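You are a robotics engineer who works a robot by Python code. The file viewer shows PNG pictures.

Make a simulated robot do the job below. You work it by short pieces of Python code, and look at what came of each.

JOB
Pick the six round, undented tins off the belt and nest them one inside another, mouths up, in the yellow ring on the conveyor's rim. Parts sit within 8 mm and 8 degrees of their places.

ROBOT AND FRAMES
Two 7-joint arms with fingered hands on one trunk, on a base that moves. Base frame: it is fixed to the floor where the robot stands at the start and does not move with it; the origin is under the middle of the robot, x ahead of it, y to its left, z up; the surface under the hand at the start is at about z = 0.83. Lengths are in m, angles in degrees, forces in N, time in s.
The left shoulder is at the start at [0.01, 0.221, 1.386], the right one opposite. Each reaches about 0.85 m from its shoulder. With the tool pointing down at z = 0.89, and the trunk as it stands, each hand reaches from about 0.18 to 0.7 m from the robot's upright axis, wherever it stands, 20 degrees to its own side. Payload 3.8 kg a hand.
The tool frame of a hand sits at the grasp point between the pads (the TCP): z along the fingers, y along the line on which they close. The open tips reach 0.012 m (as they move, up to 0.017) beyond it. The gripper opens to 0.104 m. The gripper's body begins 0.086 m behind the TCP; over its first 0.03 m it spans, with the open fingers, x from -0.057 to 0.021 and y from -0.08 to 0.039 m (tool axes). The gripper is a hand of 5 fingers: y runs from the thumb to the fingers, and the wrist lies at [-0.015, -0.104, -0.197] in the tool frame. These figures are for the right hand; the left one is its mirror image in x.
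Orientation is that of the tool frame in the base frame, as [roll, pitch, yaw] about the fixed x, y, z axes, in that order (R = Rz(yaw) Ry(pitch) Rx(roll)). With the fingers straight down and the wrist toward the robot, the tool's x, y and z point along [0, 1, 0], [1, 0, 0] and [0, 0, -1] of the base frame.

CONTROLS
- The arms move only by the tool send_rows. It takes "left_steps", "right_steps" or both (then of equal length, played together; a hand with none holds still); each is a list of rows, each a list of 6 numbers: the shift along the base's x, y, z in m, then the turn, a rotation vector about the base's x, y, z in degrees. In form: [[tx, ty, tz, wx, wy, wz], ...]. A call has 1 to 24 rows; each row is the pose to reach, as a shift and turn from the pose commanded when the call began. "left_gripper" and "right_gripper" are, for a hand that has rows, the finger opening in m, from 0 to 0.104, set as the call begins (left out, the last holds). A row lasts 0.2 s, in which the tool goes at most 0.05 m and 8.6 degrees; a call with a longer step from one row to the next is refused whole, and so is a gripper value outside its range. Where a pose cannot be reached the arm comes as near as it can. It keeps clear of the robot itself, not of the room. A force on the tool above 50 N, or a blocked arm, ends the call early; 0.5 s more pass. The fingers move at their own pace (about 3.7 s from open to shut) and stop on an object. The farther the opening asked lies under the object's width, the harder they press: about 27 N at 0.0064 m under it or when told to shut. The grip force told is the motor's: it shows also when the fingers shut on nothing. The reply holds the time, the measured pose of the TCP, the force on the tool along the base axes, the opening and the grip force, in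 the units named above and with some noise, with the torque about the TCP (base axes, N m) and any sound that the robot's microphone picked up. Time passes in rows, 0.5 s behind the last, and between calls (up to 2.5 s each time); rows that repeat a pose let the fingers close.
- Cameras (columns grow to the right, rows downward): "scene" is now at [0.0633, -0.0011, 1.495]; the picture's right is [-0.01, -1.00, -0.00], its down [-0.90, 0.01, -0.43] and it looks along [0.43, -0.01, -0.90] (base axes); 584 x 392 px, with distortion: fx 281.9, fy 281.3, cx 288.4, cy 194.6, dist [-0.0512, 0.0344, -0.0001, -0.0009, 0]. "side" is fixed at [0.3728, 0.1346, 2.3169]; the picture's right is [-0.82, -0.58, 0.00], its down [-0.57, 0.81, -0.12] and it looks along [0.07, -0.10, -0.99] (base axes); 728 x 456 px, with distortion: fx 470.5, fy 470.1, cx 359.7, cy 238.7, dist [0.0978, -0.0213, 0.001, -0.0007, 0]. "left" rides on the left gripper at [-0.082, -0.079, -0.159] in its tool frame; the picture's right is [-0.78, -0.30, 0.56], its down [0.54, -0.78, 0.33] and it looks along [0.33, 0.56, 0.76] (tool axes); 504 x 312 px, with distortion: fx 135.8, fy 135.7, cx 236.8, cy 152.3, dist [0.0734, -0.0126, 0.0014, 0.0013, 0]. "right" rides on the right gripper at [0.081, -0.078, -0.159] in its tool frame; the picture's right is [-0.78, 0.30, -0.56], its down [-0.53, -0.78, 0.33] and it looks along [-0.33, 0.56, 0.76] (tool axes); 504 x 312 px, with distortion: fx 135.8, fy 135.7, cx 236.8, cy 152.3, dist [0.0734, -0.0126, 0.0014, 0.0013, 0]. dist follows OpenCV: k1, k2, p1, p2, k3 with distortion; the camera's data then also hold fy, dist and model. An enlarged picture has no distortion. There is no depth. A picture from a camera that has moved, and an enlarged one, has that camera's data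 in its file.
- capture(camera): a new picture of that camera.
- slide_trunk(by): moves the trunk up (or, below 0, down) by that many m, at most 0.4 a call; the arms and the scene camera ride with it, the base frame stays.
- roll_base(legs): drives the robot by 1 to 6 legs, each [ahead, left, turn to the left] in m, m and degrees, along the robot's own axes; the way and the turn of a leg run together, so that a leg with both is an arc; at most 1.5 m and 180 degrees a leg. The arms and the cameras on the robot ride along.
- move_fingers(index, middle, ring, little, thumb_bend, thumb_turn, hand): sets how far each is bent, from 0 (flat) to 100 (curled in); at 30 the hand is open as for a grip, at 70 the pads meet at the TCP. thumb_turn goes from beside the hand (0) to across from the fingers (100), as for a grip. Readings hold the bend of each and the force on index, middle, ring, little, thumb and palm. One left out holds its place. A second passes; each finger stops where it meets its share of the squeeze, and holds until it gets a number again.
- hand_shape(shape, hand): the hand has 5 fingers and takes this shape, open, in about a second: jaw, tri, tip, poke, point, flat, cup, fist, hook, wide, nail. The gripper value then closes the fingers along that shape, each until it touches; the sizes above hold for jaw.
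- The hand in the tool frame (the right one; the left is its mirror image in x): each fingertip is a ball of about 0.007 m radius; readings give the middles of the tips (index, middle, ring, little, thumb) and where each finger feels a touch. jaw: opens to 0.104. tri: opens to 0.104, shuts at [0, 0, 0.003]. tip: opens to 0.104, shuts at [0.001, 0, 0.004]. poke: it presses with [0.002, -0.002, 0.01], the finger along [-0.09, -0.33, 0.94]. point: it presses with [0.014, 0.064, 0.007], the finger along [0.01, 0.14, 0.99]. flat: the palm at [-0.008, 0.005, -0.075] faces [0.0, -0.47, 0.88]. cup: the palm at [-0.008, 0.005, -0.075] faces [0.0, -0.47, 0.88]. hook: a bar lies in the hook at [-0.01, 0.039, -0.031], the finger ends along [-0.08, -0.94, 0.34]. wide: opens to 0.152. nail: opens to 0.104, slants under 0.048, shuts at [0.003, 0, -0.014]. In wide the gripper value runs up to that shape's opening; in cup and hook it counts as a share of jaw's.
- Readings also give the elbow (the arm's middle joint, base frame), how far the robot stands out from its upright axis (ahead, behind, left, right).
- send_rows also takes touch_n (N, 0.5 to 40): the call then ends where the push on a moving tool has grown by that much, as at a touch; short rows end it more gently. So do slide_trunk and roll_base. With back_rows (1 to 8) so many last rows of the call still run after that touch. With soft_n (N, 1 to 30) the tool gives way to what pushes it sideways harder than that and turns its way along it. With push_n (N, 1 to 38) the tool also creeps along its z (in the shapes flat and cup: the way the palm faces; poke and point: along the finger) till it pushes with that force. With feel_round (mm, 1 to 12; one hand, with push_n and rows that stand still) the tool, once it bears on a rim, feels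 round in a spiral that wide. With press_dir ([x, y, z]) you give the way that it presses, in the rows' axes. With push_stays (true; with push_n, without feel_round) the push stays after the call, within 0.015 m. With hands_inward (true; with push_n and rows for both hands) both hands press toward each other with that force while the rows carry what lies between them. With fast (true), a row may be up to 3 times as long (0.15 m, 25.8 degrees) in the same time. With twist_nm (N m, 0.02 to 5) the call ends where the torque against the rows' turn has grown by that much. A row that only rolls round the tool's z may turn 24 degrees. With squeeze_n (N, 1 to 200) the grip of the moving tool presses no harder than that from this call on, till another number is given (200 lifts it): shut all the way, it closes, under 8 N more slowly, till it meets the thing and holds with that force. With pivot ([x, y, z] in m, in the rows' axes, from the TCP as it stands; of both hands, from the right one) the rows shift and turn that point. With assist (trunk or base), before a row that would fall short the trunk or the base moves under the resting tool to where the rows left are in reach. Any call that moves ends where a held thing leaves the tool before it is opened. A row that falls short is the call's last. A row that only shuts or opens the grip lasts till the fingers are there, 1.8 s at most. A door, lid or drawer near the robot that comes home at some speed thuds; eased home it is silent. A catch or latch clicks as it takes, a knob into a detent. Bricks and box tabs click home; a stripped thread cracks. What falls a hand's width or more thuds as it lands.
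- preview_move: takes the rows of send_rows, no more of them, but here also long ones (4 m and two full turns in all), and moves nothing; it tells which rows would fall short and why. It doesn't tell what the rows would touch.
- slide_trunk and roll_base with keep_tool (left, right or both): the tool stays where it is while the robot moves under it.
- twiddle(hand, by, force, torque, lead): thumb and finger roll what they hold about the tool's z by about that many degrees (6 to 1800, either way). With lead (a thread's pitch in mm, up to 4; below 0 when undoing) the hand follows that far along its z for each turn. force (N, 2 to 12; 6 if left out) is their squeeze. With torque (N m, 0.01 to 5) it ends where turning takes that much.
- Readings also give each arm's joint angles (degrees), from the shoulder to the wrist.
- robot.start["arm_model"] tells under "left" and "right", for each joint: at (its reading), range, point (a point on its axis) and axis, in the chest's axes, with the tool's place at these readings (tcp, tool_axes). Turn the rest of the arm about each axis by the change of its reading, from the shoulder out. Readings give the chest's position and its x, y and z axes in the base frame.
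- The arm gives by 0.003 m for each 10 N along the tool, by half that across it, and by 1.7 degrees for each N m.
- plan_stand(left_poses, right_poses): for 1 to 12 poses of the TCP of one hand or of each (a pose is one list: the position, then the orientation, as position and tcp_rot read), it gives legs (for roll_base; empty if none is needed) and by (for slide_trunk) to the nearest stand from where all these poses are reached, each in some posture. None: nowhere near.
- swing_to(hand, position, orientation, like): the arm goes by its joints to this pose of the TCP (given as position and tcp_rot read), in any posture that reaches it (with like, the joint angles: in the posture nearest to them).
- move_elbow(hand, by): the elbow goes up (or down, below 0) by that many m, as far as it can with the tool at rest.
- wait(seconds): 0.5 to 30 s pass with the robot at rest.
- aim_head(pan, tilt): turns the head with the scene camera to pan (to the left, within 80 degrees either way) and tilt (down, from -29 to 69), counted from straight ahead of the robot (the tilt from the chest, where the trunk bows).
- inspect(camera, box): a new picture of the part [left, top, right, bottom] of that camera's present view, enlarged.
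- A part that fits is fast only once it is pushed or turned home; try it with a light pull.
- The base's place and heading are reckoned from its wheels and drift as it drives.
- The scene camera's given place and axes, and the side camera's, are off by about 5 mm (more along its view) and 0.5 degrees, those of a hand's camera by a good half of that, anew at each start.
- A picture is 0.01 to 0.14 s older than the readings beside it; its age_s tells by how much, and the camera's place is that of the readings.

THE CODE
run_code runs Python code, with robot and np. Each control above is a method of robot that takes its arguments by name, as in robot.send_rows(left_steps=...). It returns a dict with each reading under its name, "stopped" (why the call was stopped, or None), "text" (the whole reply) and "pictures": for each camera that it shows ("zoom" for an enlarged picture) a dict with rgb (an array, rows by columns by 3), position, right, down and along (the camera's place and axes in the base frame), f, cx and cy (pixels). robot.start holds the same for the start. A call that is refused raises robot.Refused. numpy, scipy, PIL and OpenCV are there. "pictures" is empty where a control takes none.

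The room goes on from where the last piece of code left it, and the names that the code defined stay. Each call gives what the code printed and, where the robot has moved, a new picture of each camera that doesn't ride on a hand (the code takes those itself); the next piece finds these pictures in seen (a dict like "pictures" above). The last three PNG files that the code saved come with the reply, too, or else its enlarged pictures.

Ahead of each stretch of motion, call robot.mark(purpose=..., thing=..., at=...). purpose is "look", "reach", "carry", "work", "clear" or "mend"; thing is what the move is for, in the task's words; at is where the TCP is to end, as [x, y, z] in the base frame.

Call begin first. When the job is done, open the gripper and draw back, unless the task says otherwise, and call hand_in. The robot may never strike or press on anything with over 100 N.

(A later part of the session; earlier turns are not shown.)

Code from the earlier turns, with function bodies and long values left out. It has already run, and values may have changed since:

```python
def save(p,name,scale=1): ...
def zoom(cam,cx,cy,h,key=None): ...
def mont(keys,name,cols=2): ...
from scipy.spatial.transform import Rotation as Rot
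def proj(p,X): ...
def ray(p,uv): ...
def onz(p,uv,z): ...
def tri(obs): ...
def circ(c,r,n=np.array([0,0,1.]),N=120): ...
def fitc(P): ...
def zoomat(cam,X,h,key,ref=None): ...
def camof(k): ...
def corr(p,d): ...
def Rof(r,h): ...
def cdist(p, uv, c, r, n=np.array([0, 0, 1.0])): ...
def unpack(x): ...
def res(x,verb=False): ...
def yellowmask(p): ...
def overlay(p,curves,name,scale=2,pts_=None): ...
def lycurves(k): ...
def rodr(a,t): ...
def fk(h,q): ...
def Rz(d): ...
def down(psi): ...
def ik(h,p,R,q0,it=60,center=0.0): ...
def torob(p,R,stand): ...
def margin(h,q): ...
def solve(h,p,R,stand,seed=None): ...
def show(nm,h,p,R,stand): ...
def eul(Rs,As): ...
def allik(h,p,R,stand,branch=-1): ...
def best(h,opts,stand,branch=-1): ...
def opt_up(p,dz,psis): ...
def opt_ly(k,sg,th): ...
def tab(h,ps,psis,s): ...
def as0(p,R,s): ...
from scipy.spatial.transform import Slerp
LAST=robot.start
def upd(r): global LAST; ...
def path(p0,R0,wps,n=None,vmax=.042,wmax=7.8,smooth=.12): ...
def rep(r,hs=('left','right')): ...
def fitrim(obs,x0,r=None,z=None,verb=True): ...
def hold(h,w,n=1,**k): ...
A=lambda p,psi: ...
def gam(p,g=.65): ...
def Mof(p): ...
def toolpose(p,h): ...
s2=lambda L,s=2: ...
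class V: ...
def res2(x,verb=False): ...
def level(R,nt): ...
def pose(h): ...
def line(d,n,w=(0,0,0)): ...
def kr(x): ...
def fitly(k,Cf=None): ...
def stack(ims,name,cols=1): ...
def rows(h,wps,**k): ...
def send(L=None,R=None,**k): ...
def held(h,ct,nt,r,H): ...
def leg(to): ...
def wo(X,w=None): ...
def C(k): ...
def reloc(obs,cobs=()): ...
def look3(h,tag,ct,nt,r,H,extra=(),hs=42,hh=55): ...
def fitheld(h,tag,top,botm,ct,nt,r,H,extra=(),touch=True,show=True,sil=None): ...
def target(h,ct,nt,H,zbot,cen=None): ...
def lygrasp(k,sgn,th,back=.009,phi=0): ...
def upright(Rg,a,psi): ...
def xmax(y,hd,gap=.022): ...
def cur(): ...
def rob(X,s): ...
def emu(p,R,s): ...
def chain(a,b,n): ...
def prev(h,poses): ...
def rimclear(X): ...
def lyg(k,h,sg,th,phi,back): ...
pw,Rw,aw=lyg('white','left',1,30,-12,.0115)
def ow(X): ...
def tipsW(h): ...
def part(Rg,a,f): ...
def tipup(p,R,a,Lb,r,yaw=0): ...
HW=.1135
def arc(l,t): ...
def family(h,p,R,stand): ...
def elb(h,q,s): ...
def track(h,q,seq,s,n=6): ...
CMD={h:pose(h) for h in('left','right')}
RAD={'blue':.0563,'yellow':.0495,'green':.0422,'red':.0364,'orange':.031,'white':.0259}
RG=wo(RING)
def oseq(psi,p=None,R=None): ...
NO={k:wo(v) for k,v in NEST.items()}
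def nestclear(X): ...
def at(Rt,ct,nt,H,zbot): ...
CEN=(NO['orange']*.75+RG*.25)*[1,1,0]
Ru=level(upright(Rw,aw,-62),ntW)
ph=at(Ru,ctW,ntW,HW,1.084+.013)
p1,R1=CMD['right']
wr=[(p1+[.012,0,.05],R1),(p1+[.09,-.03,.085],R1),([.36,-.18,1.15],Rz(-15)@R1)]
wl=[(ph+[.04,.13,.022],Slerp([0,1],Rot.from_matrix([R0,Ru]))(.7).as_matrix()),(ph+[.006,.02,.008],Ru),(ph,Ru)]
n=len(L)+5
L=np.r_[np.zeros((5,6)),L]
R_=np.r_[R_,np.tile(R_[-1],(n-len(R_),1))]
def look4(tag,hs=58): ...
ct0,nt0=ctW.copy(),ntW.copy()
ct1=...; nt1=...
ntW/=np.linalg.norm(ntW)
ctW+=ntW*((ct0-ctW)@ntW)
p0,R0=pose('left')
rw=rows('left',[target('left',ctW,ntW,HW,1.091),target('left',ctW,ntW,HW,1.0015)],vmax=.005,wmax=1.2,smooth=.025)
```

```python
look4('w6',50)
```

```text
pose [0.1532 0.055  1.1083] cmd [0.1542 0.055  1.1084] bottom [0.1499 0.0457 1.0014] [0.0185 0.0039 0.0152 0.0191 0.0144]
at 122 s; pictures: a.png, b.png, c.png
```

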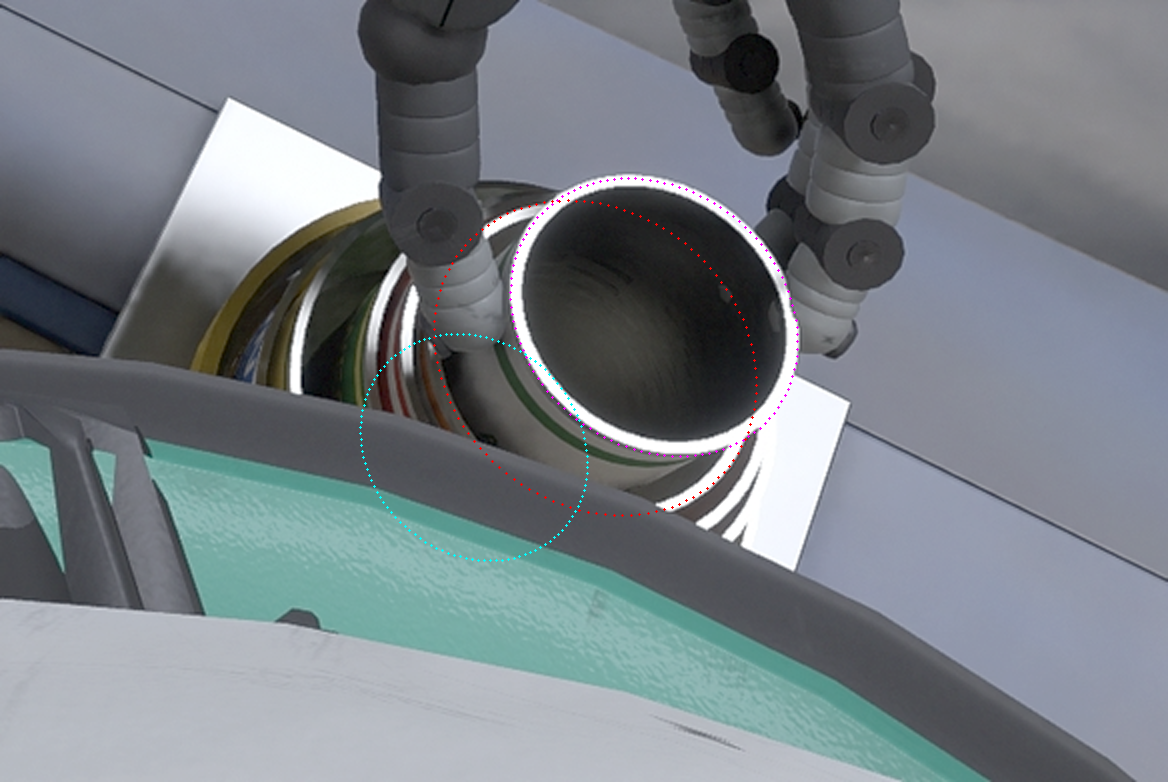

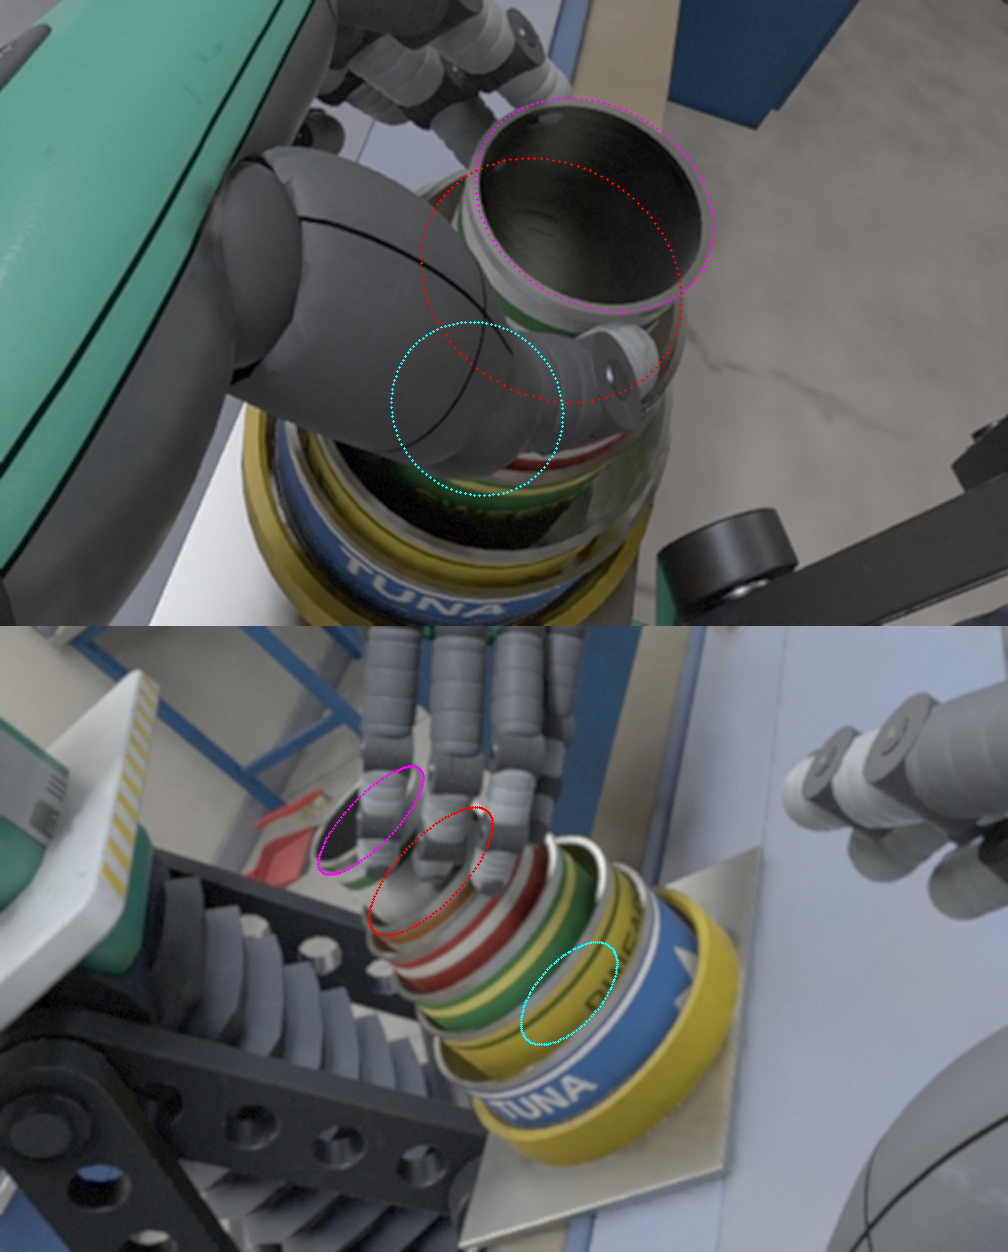

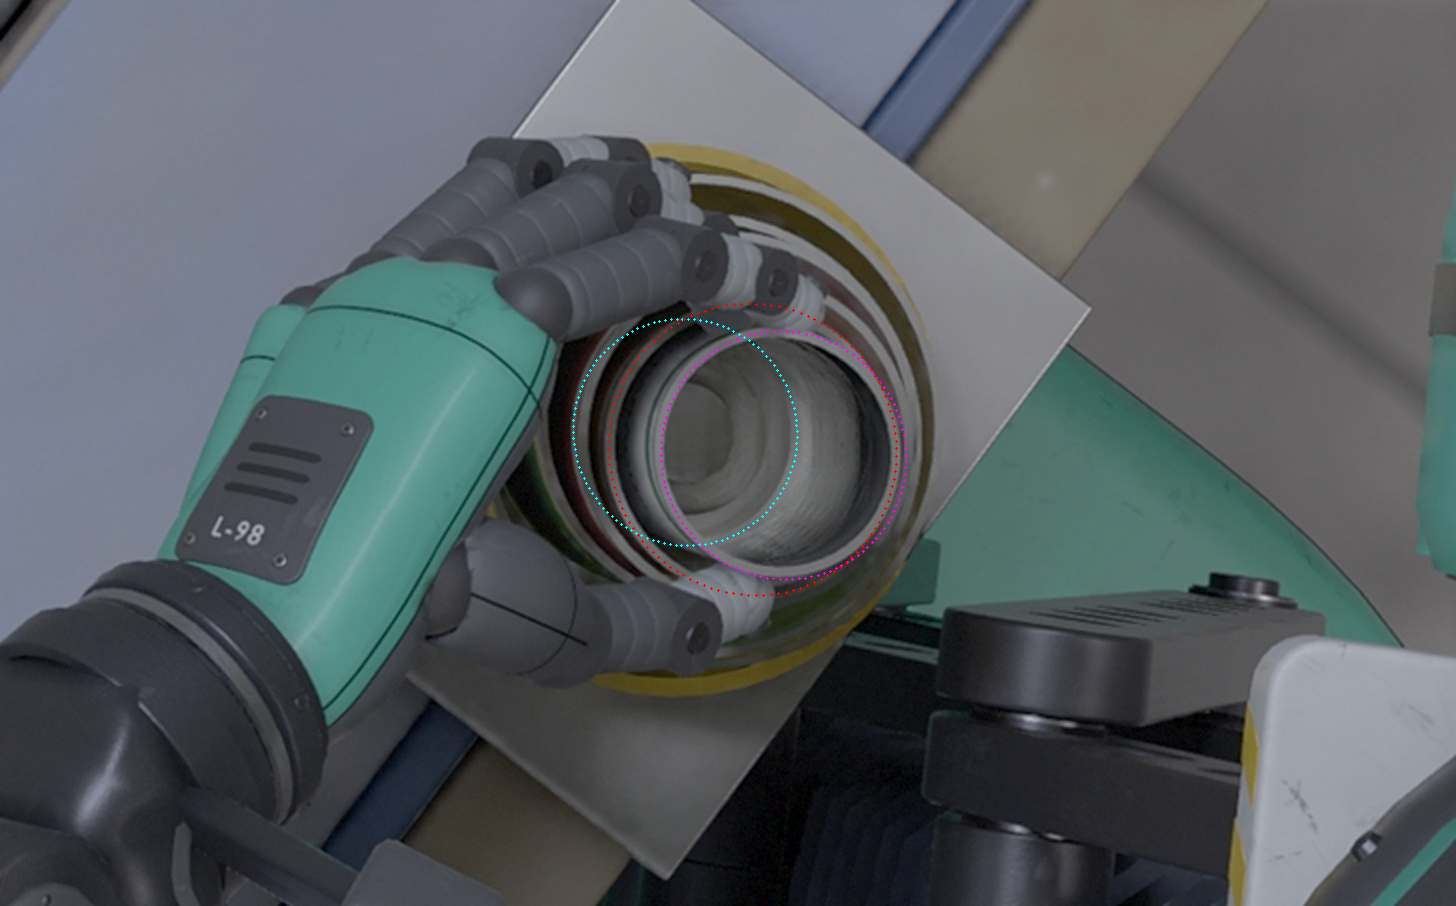

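```python
robot.mark(purpose='carry',thing='white tin',at=[0.1542,0.055,1.094])
r=robot.move_fingers(hand='left',middle=28)
upd(r)
print(r['text'])
print(nestclear(tipsW('left')))
print(tipsW('left'))
import inspect as _i
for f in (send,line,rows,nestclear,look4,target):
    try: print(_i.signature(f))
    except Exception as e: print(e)
```

```text
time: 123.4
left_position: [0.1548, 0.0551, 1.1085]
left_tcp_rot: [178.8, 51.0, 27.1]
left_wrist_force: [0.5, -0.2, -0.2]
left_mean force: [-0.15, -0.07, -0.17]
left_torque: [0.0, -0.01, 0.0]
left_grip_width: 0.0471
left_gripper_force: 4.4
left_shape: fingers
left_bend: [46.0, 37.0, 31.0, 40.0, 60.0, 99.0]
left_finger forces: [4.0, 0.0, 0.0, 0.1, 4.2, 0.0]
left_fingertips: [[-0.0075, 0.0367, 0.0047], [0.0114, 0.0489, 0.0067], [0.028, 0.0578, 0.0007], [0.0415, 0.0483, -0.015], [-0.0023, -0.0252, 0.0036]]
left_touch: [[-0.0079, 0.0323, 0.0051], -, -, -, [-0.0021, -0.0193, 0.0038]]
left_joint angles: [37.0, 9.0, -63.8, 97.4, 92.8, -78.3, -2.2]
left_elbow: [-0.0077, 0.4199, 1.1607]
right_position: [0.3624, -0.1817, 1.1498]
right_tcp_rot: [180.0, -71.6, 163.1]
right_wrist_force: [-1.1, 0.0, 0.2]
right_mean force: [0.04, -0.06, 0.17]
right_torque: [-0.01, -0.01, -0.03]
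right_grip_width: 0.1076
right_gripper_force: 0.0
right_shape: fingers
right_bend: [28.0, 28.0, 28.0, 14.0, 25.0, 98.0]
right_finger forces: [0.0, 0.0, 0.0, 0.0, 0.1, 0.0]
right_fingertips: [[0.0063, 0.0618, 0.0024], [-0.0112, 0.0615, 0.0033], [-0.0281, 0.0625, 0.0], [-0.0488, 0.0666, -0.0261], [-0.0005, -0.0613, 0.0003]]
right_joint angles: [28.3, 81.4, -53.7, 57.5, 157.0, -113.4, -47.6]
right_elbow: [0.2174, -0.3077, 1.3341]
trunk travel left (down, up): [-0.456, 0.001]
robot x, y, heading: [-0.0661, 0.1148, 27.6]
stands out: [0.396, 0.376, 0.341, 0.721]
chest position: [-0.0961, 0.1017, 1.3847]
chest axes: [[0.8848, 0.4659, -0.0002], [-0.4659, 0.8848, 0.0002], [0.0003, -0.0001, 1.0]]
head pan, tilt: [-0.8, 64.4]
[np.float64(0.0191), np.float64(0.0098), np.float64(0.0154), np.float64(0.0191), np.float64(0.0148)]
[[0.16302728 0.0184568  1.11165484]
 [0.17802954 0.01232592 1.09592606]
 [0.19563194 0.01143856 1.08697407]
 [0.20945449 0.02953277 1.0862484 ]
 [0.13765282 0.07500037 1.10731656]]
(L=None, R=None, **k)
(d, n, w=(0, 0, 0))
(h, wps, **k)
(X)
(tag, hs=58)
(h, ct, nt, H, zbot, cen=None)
at 123 s; pictures: scene, side
```

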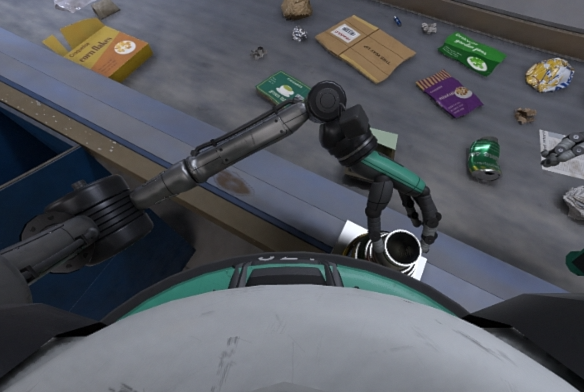

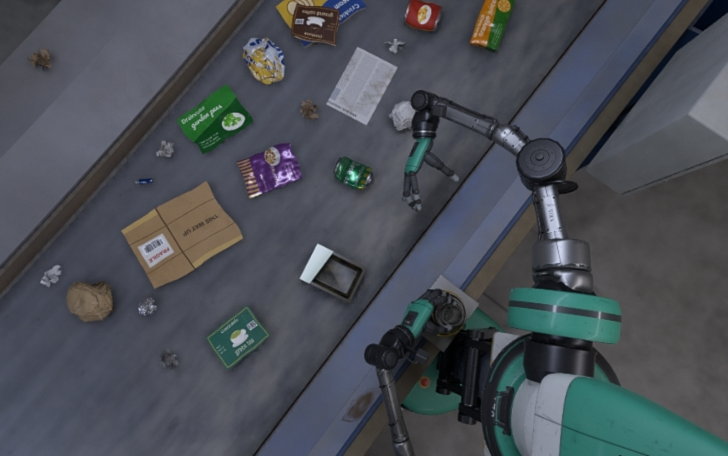

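```python
print(NO,RAD)
look4('w5')
```

```text
{'blue': array([0.15159221, 0.04300246, 1.0155    ]), 'yellow': array([0.15211983, 0.04495557, 1.03416872]), 'green': array([0.15249802, 0.04368526, 1.05397391]), 'red': array([0.15088289, 0.04528795, 1.075     ]), 'orange': array([0.1499306 , 0.04616117, 1.08404717])} {'blue': 0.0563, 'yellow': 0.0495, 'green': 0.0422, 'red': 0.0364, 'orange': 0.031, 'white': 0.0259}
pose [0.1532 0.0548 1.1082] cmd [0.1542 0.055  1.1084] bottom [0.1499 0.0455 1.0013] [0.0191 0.0098 0.0154 0.0191 0.0148]
at 123 s; pictures: a.png, b.png, c.png
```

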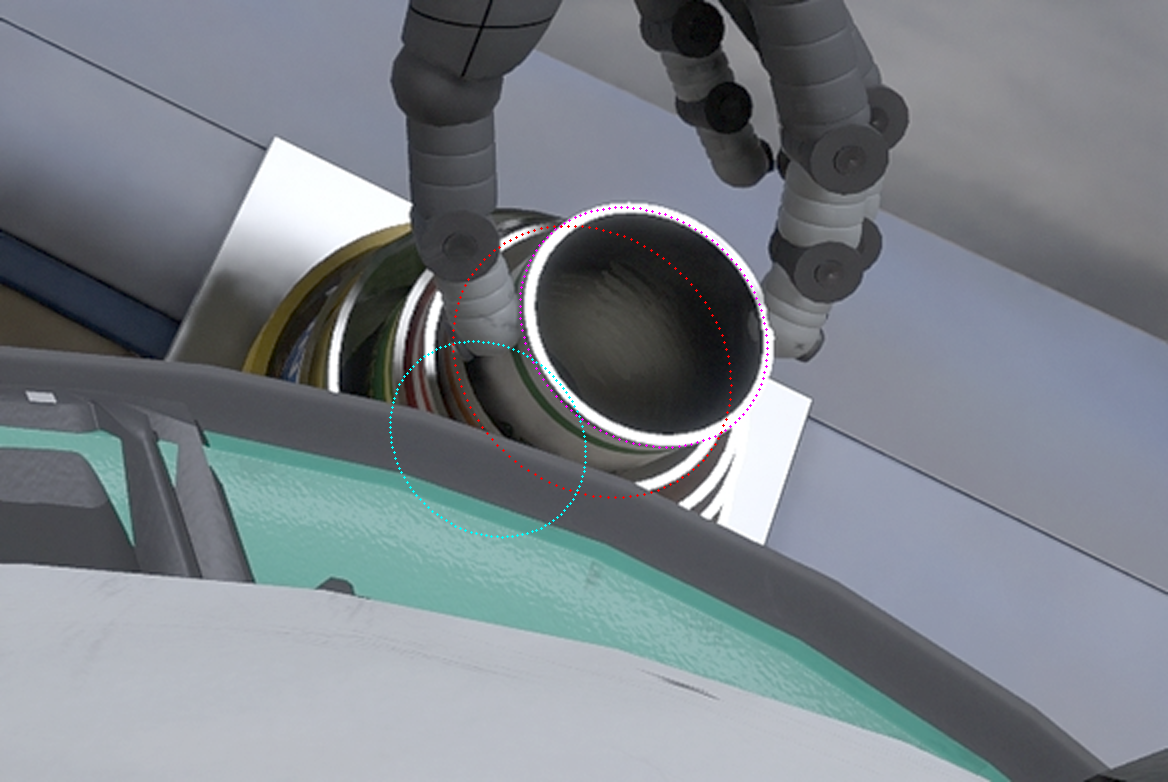

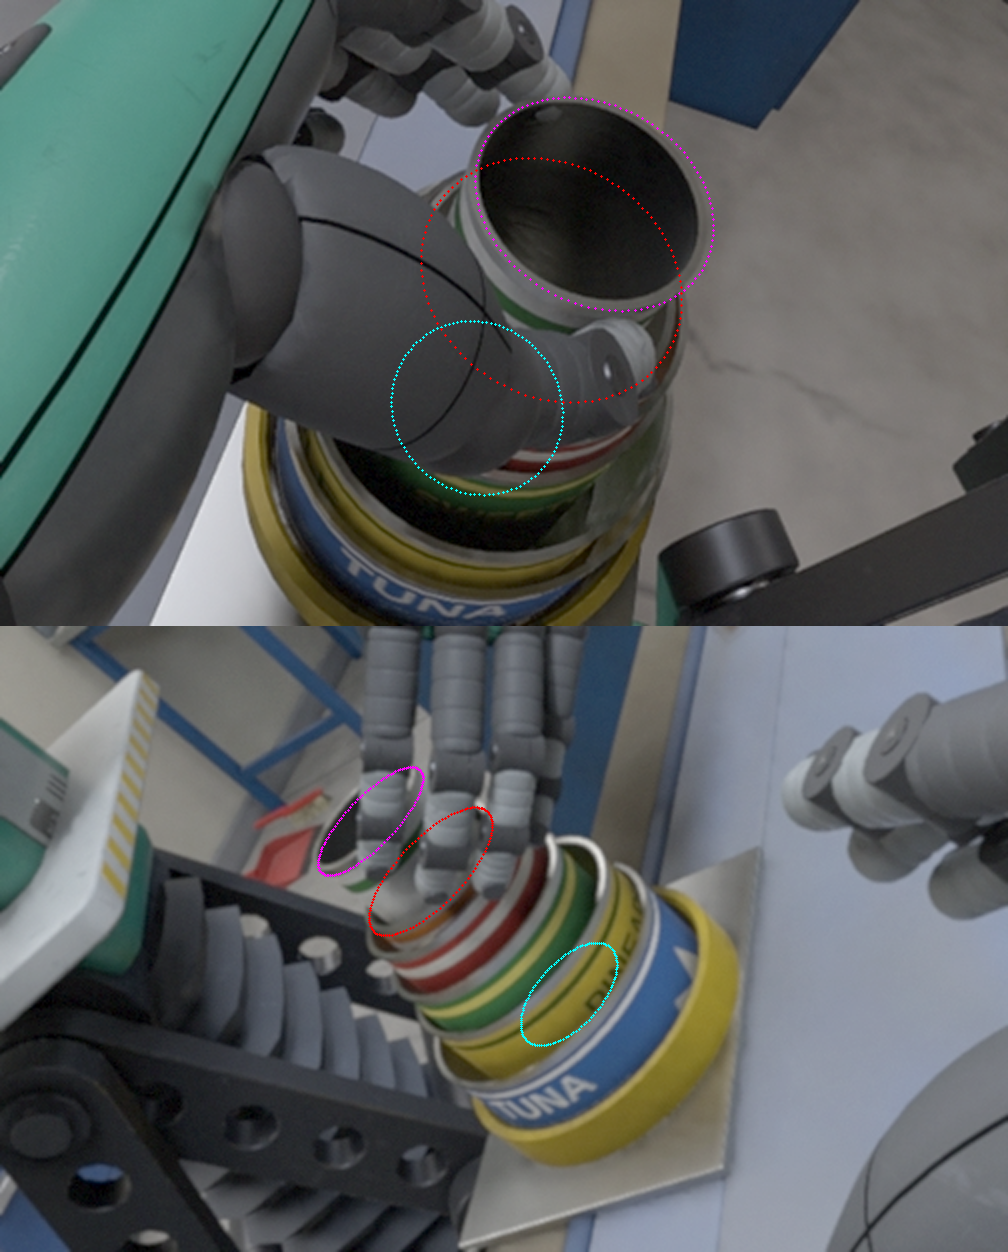

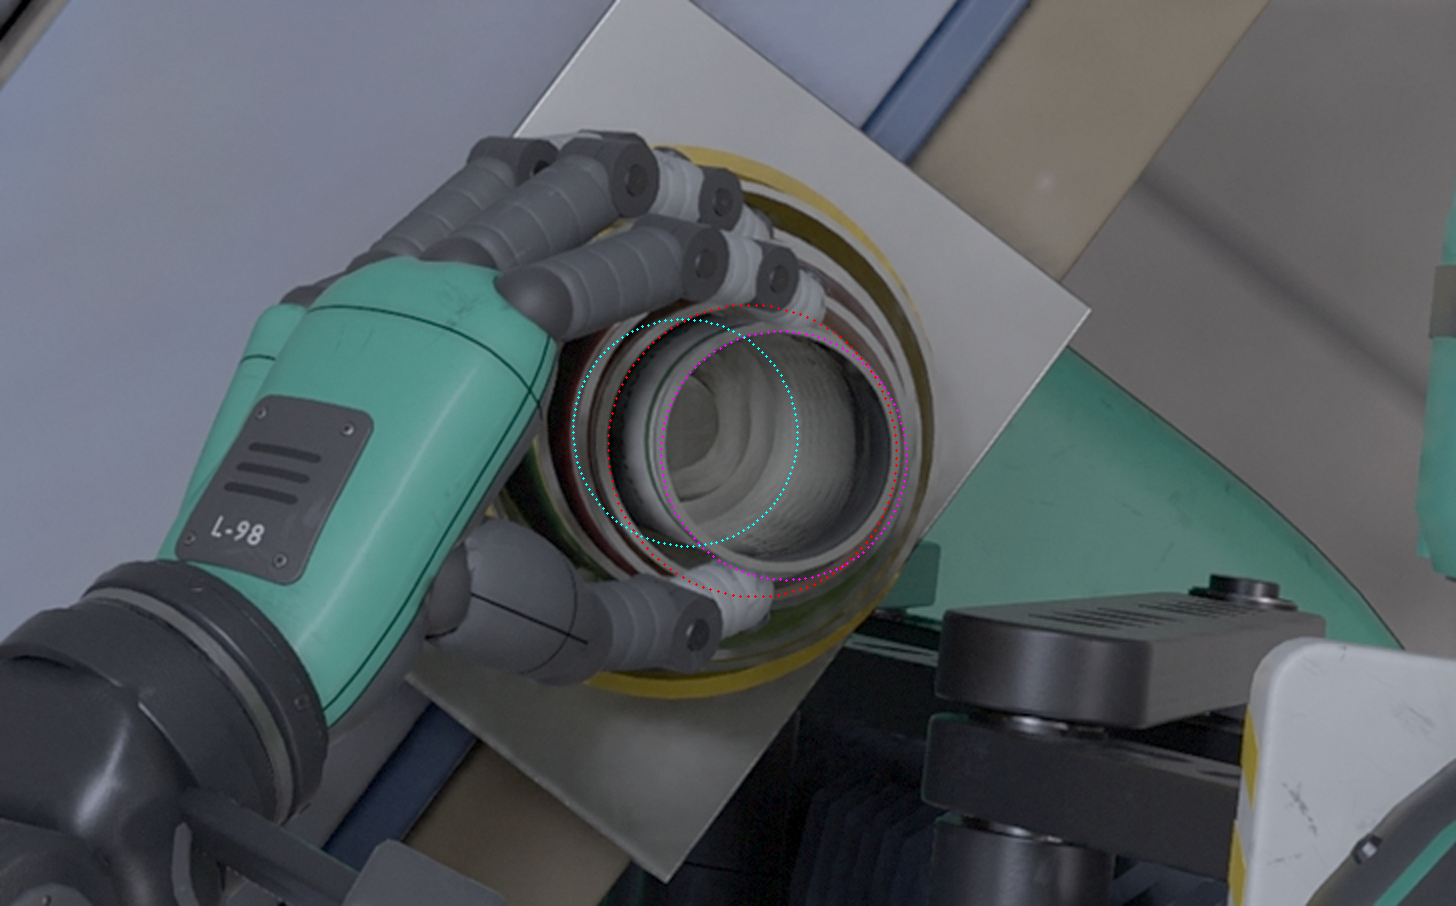

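```python
p0,R0=pose('left')
T=tipsW('left').copy(); T2=T.copy(); T2[1]=p0+R0@np.array([0.0112,0.0615,0.0033])
for dz in (0.005,0.01,0.0145):
    print(dz,np.array(nestclear(T-[0,0,dz])),np.array(nestclear(T2-[0,0,dz])))
r=send(L=line([0,0.0003,-0.0145],6),touch_n=2.5)
print(r['text'][:700])
look4('w6')
```

```text
0.005 [0.0141 0.0071 0.0134 0.0175 0.0098] [0.0141 0.0188 0.0134 0.0175 0.0098]
0.01 [0.0091 0.0046 0.0123 0.0168 0.0048] [0.0091 0.0157 0.0123 0.0168 0.0048]
0.0145 [0.0046 0.0012 0.0122 0.0164 0.0004] [0.0046 0.0135 0.0122 0.0164 0.0004]
t 124.9 stopped None base [-0.0661, 0.1148, 27.6] chest [-0.0961, 0.1017, 1.3847] ["left joints allow a turn about the tool's z of: [90.0, -150.0]"]
left {'position': [0.1542, 0.0551, 1.0941], 'tcp_rot': [178.7, 51.0, 26.9], 'wrist_force': [-0.1, 0.4, -0.6], 'grip_width': 0.0471, 'gripper_force': 3.9, 'finger forces': [4.2, 0.0, 0.0, 0.1, 4.3, 0.0], 'bend': [46.0, 36.0, 31.0, 40.0, 44.0, 99.0], 'fingertips': [[-0.0075, 0.0367, 0.0047], [0.0115, 0.0505, 0.0071], [0.0274, 0.0596, 0.0001], [0.0415, 0.0483, -0.015], [-0.0023, -0.0252, 0.0036]], 'joint angles': [35.9, 9.3, -64.3, 96.2, 92.3, -77.8, -4.1], 'elbow': [-0.0136, 0.423, 1.1561]}
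left cmd [0.1542 0.0553 1.0939] touch [[-0.0078, 0.0316, 0.0049], None, None, None, [-0.0021, -0.0187, 0.0043]] mean None
time: 124.9
left_position: [0.1542, 0.0551, 1.0941]
left_tcp_rot: [178.7, 51.0, 26.9]
left_wrist_force: [-0.1, 0.4, -0.6]
left_torque: [0.01, 0.02, -0.01]
left_grip_width: 0.0471
left_gripper_force: 3.9
left_shape: fingers
left_bend: [46.0, 36.0, 31.0, 40.0, 44.0, 99.0]
left_finger forces: [4.2, 0.0, 0.0, 0.1, 4.3, 0.0]
left_fingertips: [[-0.0075, 0.0367, 0.0047], [0.0115, 0.0505, 0.0071], [0.0274, 0.0596, 0.0001], [0.0415, 0.0483, -0.015], [-0.0023, -0.0252, 0.0036]]
left_touch: [[-0.0078, 0.0316, 0.0049], -, -, -, [-0.0021, -0.0187, 0.0043]]
left_joint angles: [35.9, 9.3, -64.3, 96.2, 92.3, -77.8, -4.1]
left_elbow: [-0.0136, 0.423, 1.1561]
right_position: [0.3624, -0.1817, 1.1498]
right_tc
pose [0.1529 0.0549 1.0939] cmd [0.1542 0.0553 1.0939] bottom [0.1495 0.0457 0.9869] [0.0047 0.002  0.0135 0.0162 0.0006]
at 125 s; pictures: scene, side, a.png, b.png, c.png
```

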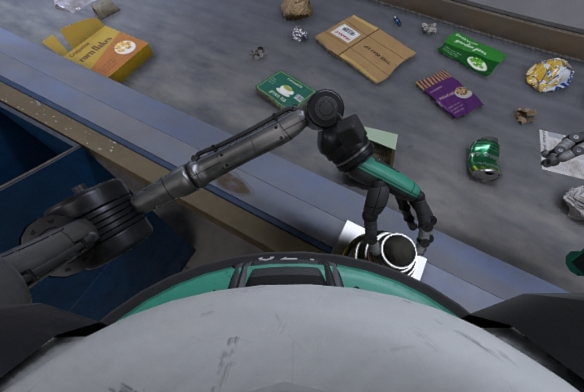

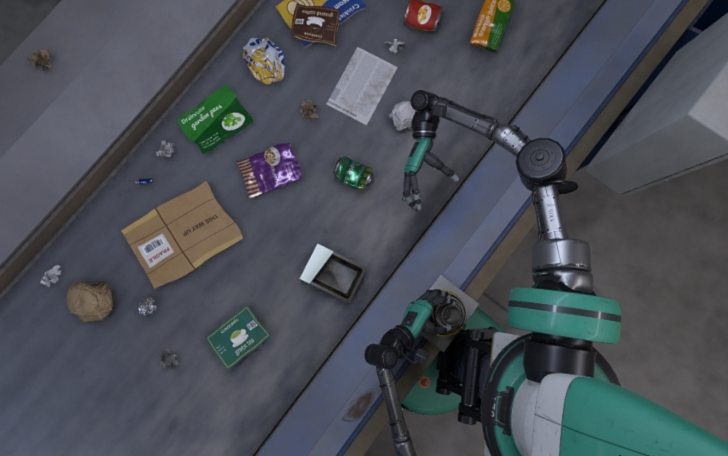

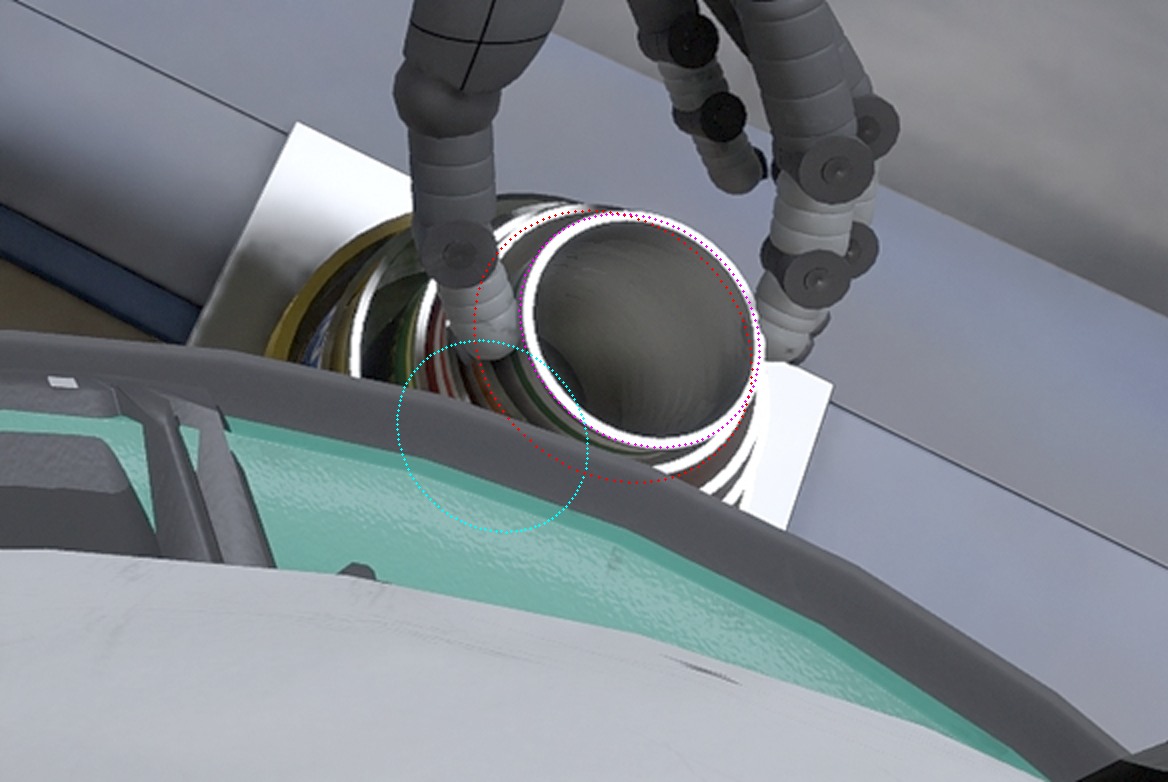

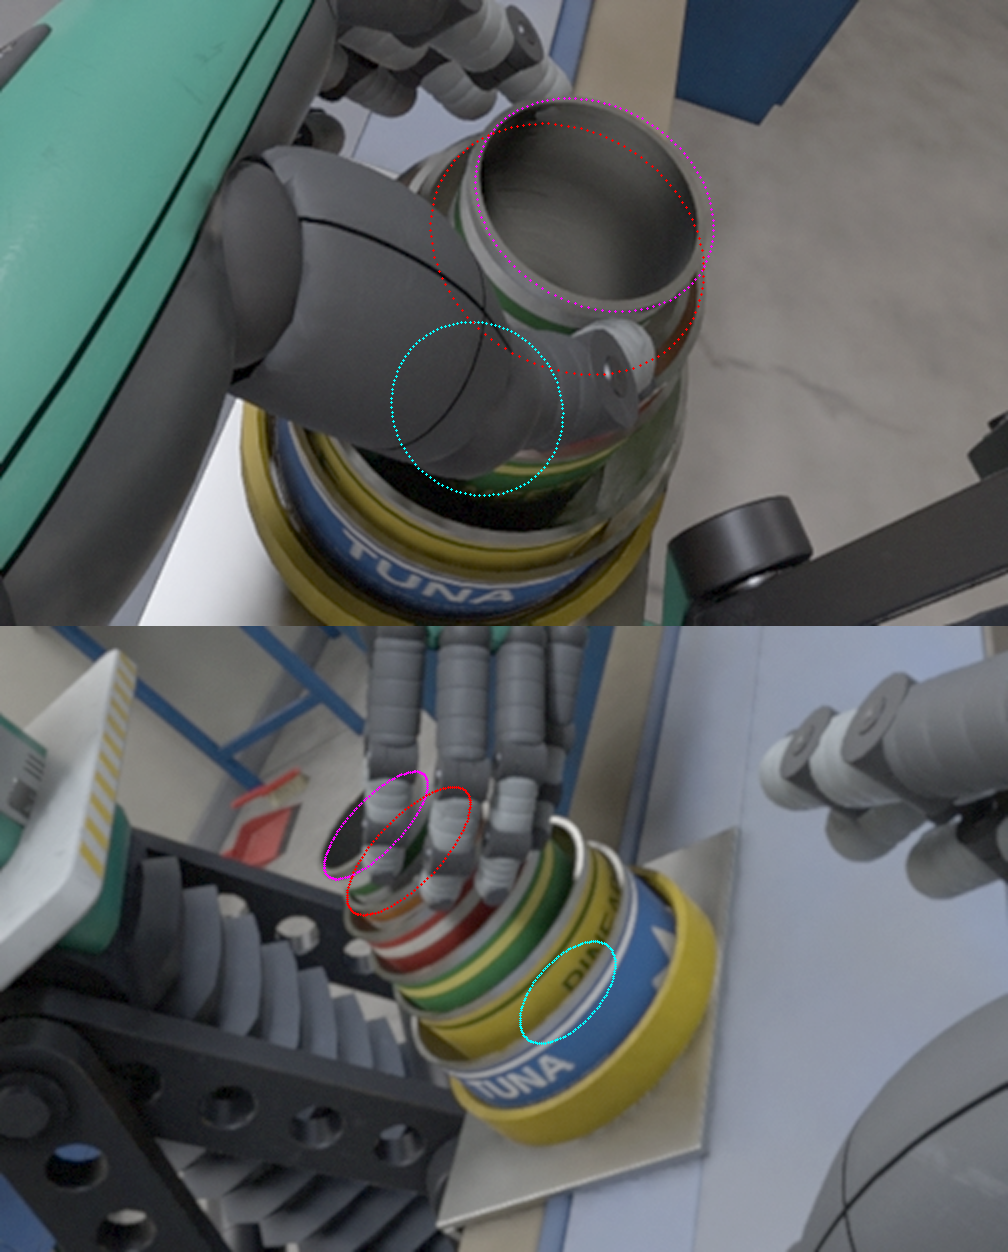

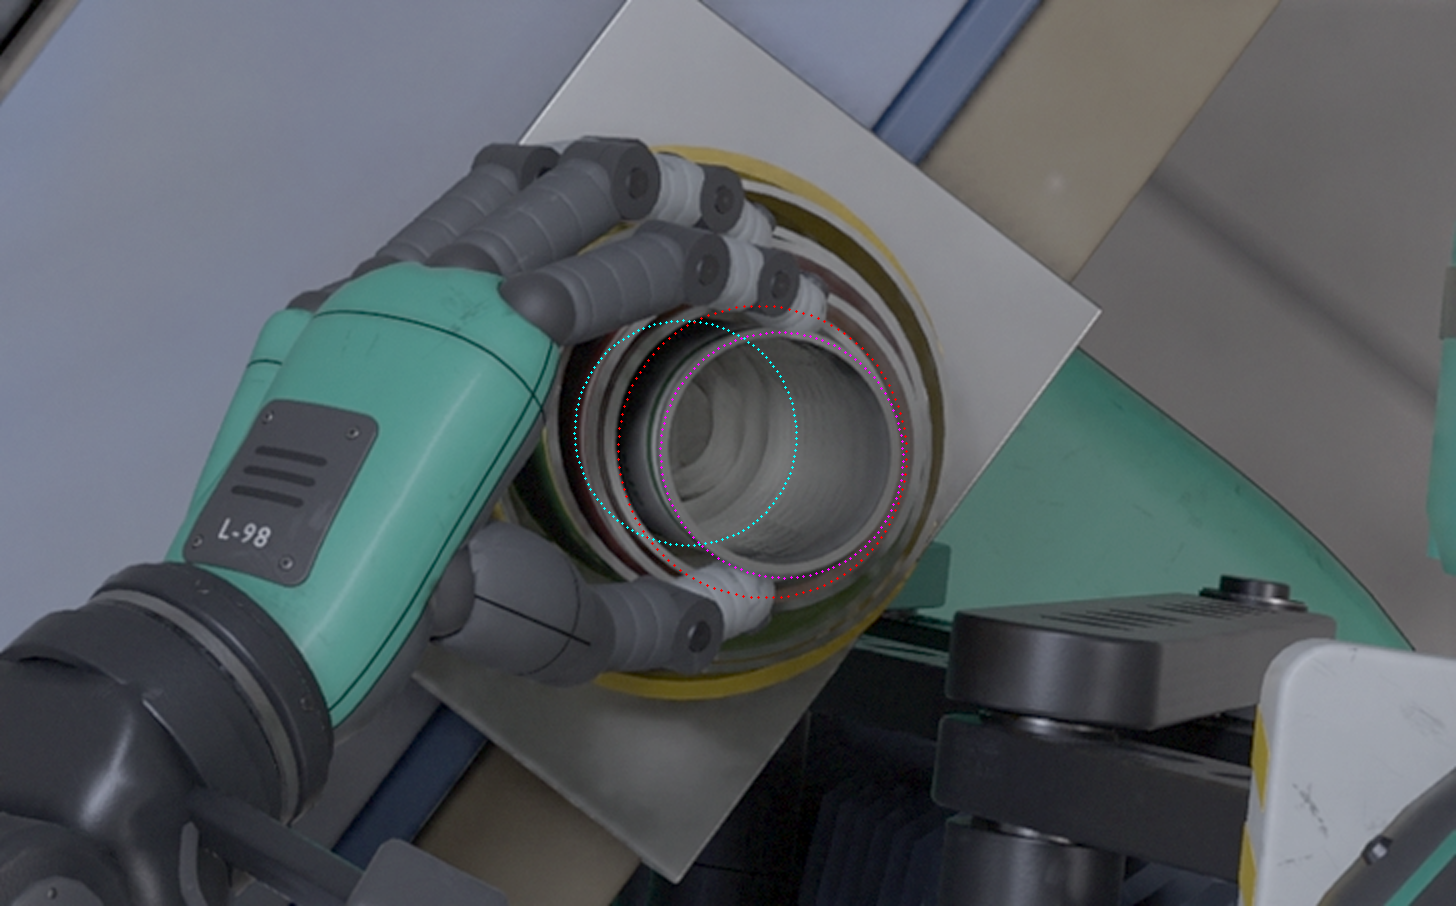

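```python
robot.mark(purpose='clear',thing='white tin',at=[0.30,0.24,1.20])
r=robot.move_fingers(hand='left',index=29,middle=28,thumb_bend=29)
upd(r)
print(r['text'][:700])
print(np.array(nestclear(tipsW('left'))))
look4('w7')
```

```text
time: 126.2
left_position: [0.1542, 0.0552, 1.0943]
left_tcp_rot: [178.9, 50.9, 27.2]
left_wrist_force: [0.8, -0.5, 0.0]
left_mean force: [-0.11, 0.09, 0.34]
left_torque: [-0.03, -0.02, -0.04]
left_grip_width: 0.0767
left_gripper_force: 0.0
left_shape: fingers
left_bend: [39.0, 28.0, 28.0, 40.0, 34.0, 100.0]
left_finger forces: [0.0, 0.0, 0.1, 0.0, 0.0, 0.1]
left_fingertips: [[-0.0063, 0.0454, 0.0055], [0.0107, 0.0618, 0.0042], [0.0276, 0.0624, -0.0005], [0.0415, 0.0483, -0.015], [0.0035, -0.0449, 0.0057]]
left_joint angles: [36.0, 9.3, -64.3, 96.3, 92.3, -77.8, -4.1]
left_elbow: [-0.0117, 0.4194, 1.1553]
right_position: [0.3624, -0.1816, 1.1498]
right_tcp_rot: [180.0, -71.6, 163.1]
right_wr
[0.0066 0.0133 0.0163 0.0164 0.0125]
pose [0.153  0.055  1.0941] cmd [0.1542 0.0553 1.0939] bottom [0.1496 0.0459 0.9872] [0.0066 0.0133 0.0163 0.0164 0.0125]
at 126 s; pictures: scene, side, a.png, b.png, c.png
```

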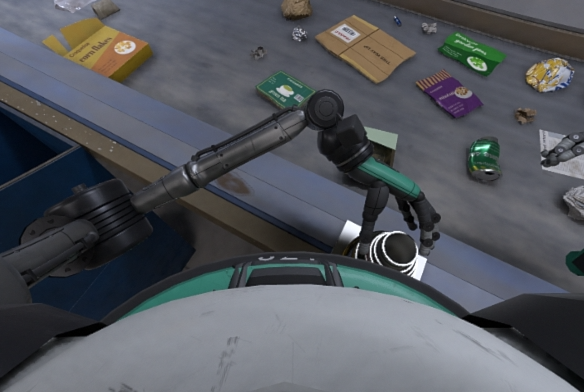

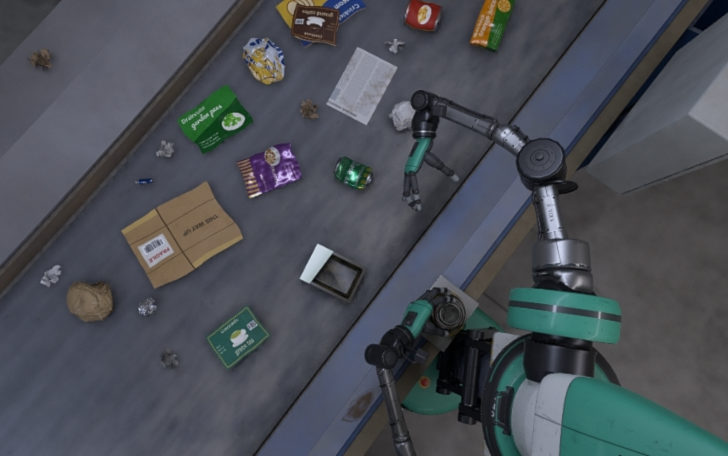

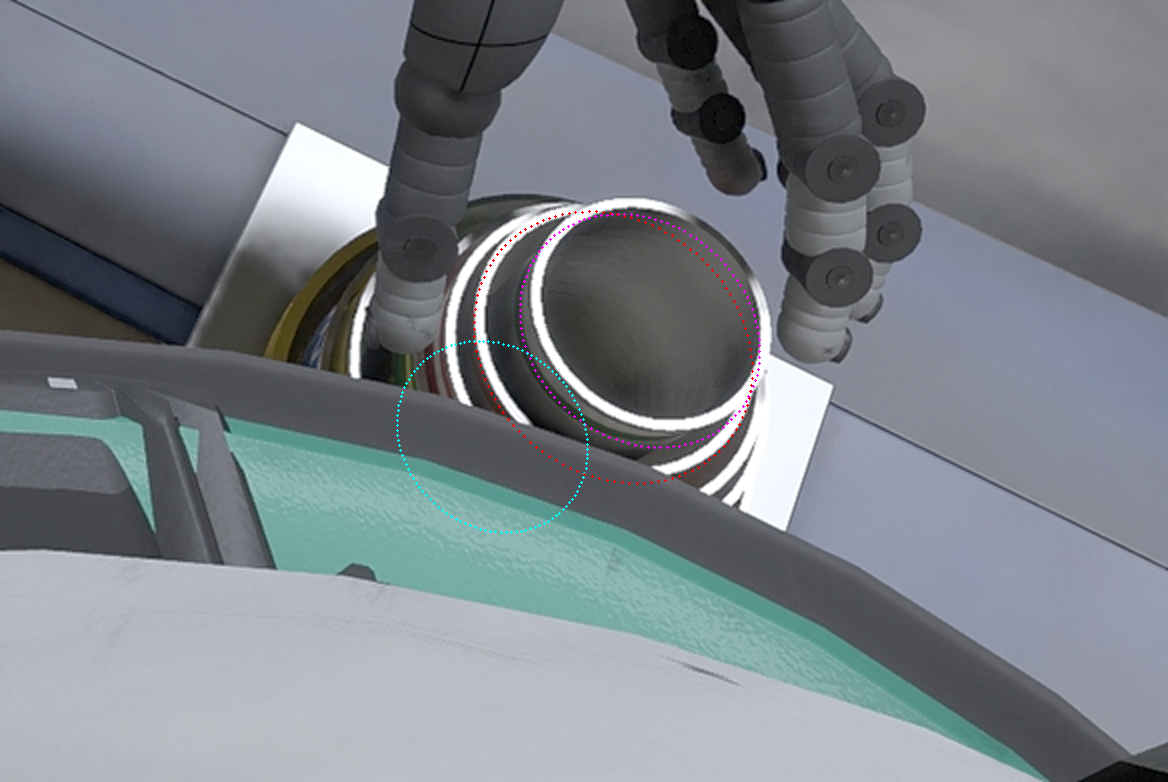

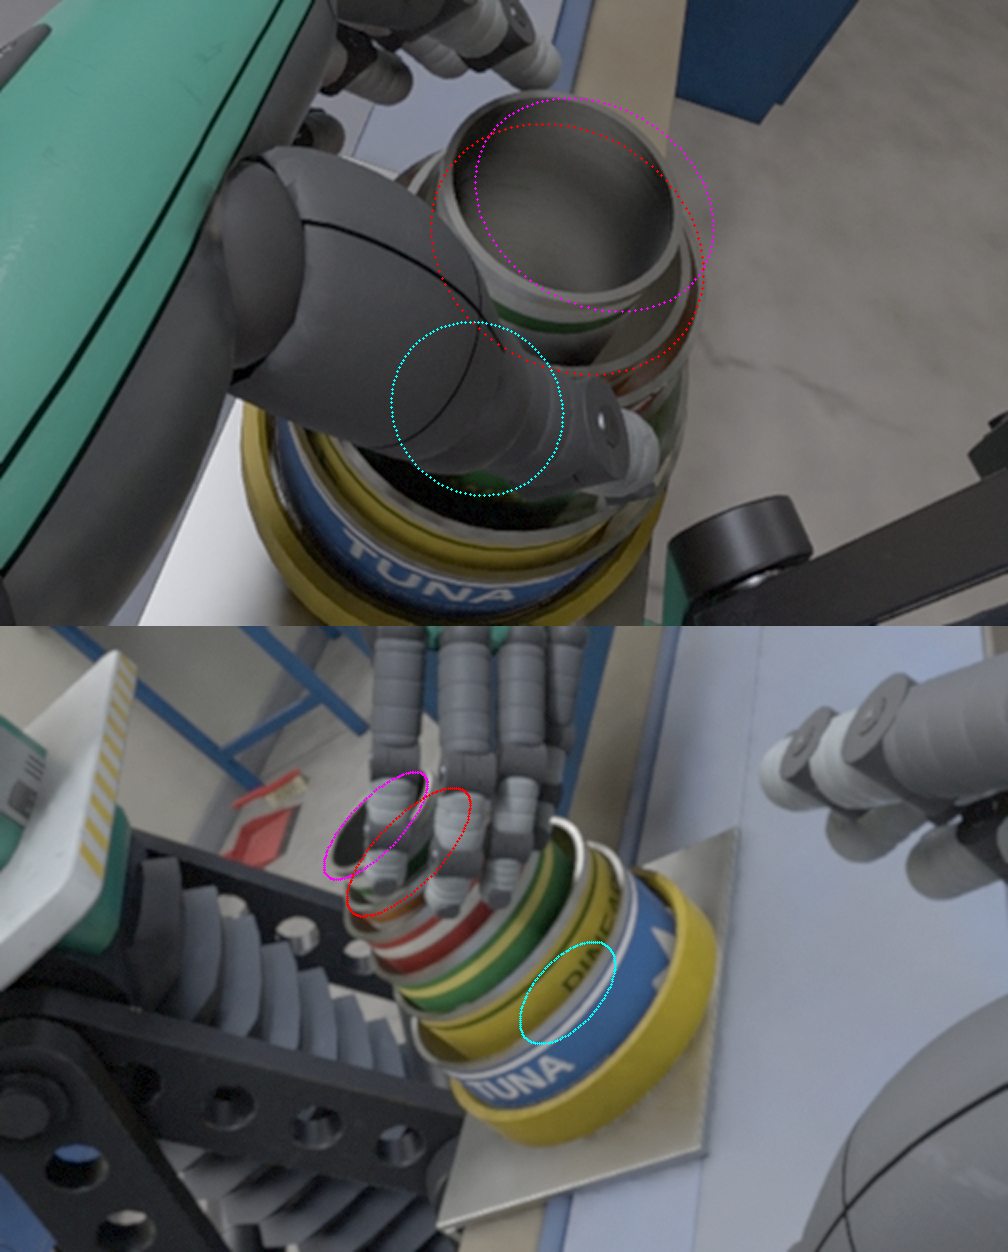

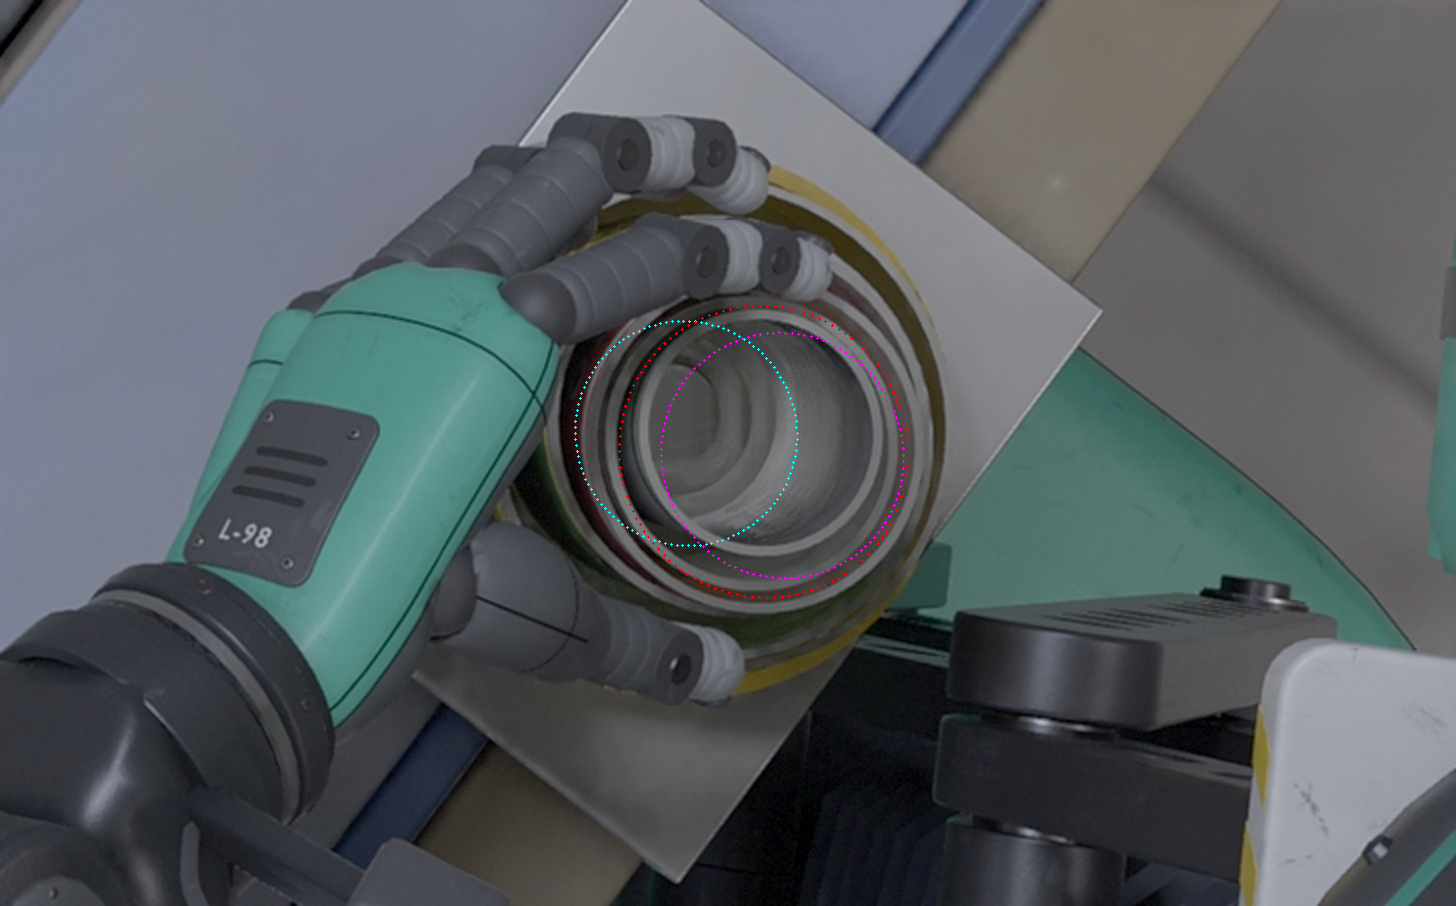

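```python
look4('w8')
p0,R0=CMD['left']
print(p0,R0)
wps=[(p0+[0.003,-0.002,0.03],R0),(p0+[0.012,0.008,0.065],R0),(np.array([0.30,0.24,1.20]),R0)]
print(prev('left',wps))
```

```text
pose [0.153  0.055  1.0941] cmd [0.1542 0.0553 1.0939] bottom [0.1496 0.0459 0.9872] [0.0066 0.0133 0.0163 0.0164 0.0125]
[0.15417736 0.05527235 1.09394187] [[ 0.55964598  0.46959819 -0.68284253]
 [ 0.28508681 -0.88276409 -0.37343417]
 [-0.77815287  0.01432154 -0.62791162]]
every row is in reach
at 126 s; pictures: scene, side, a.png, b.png, c.png
```

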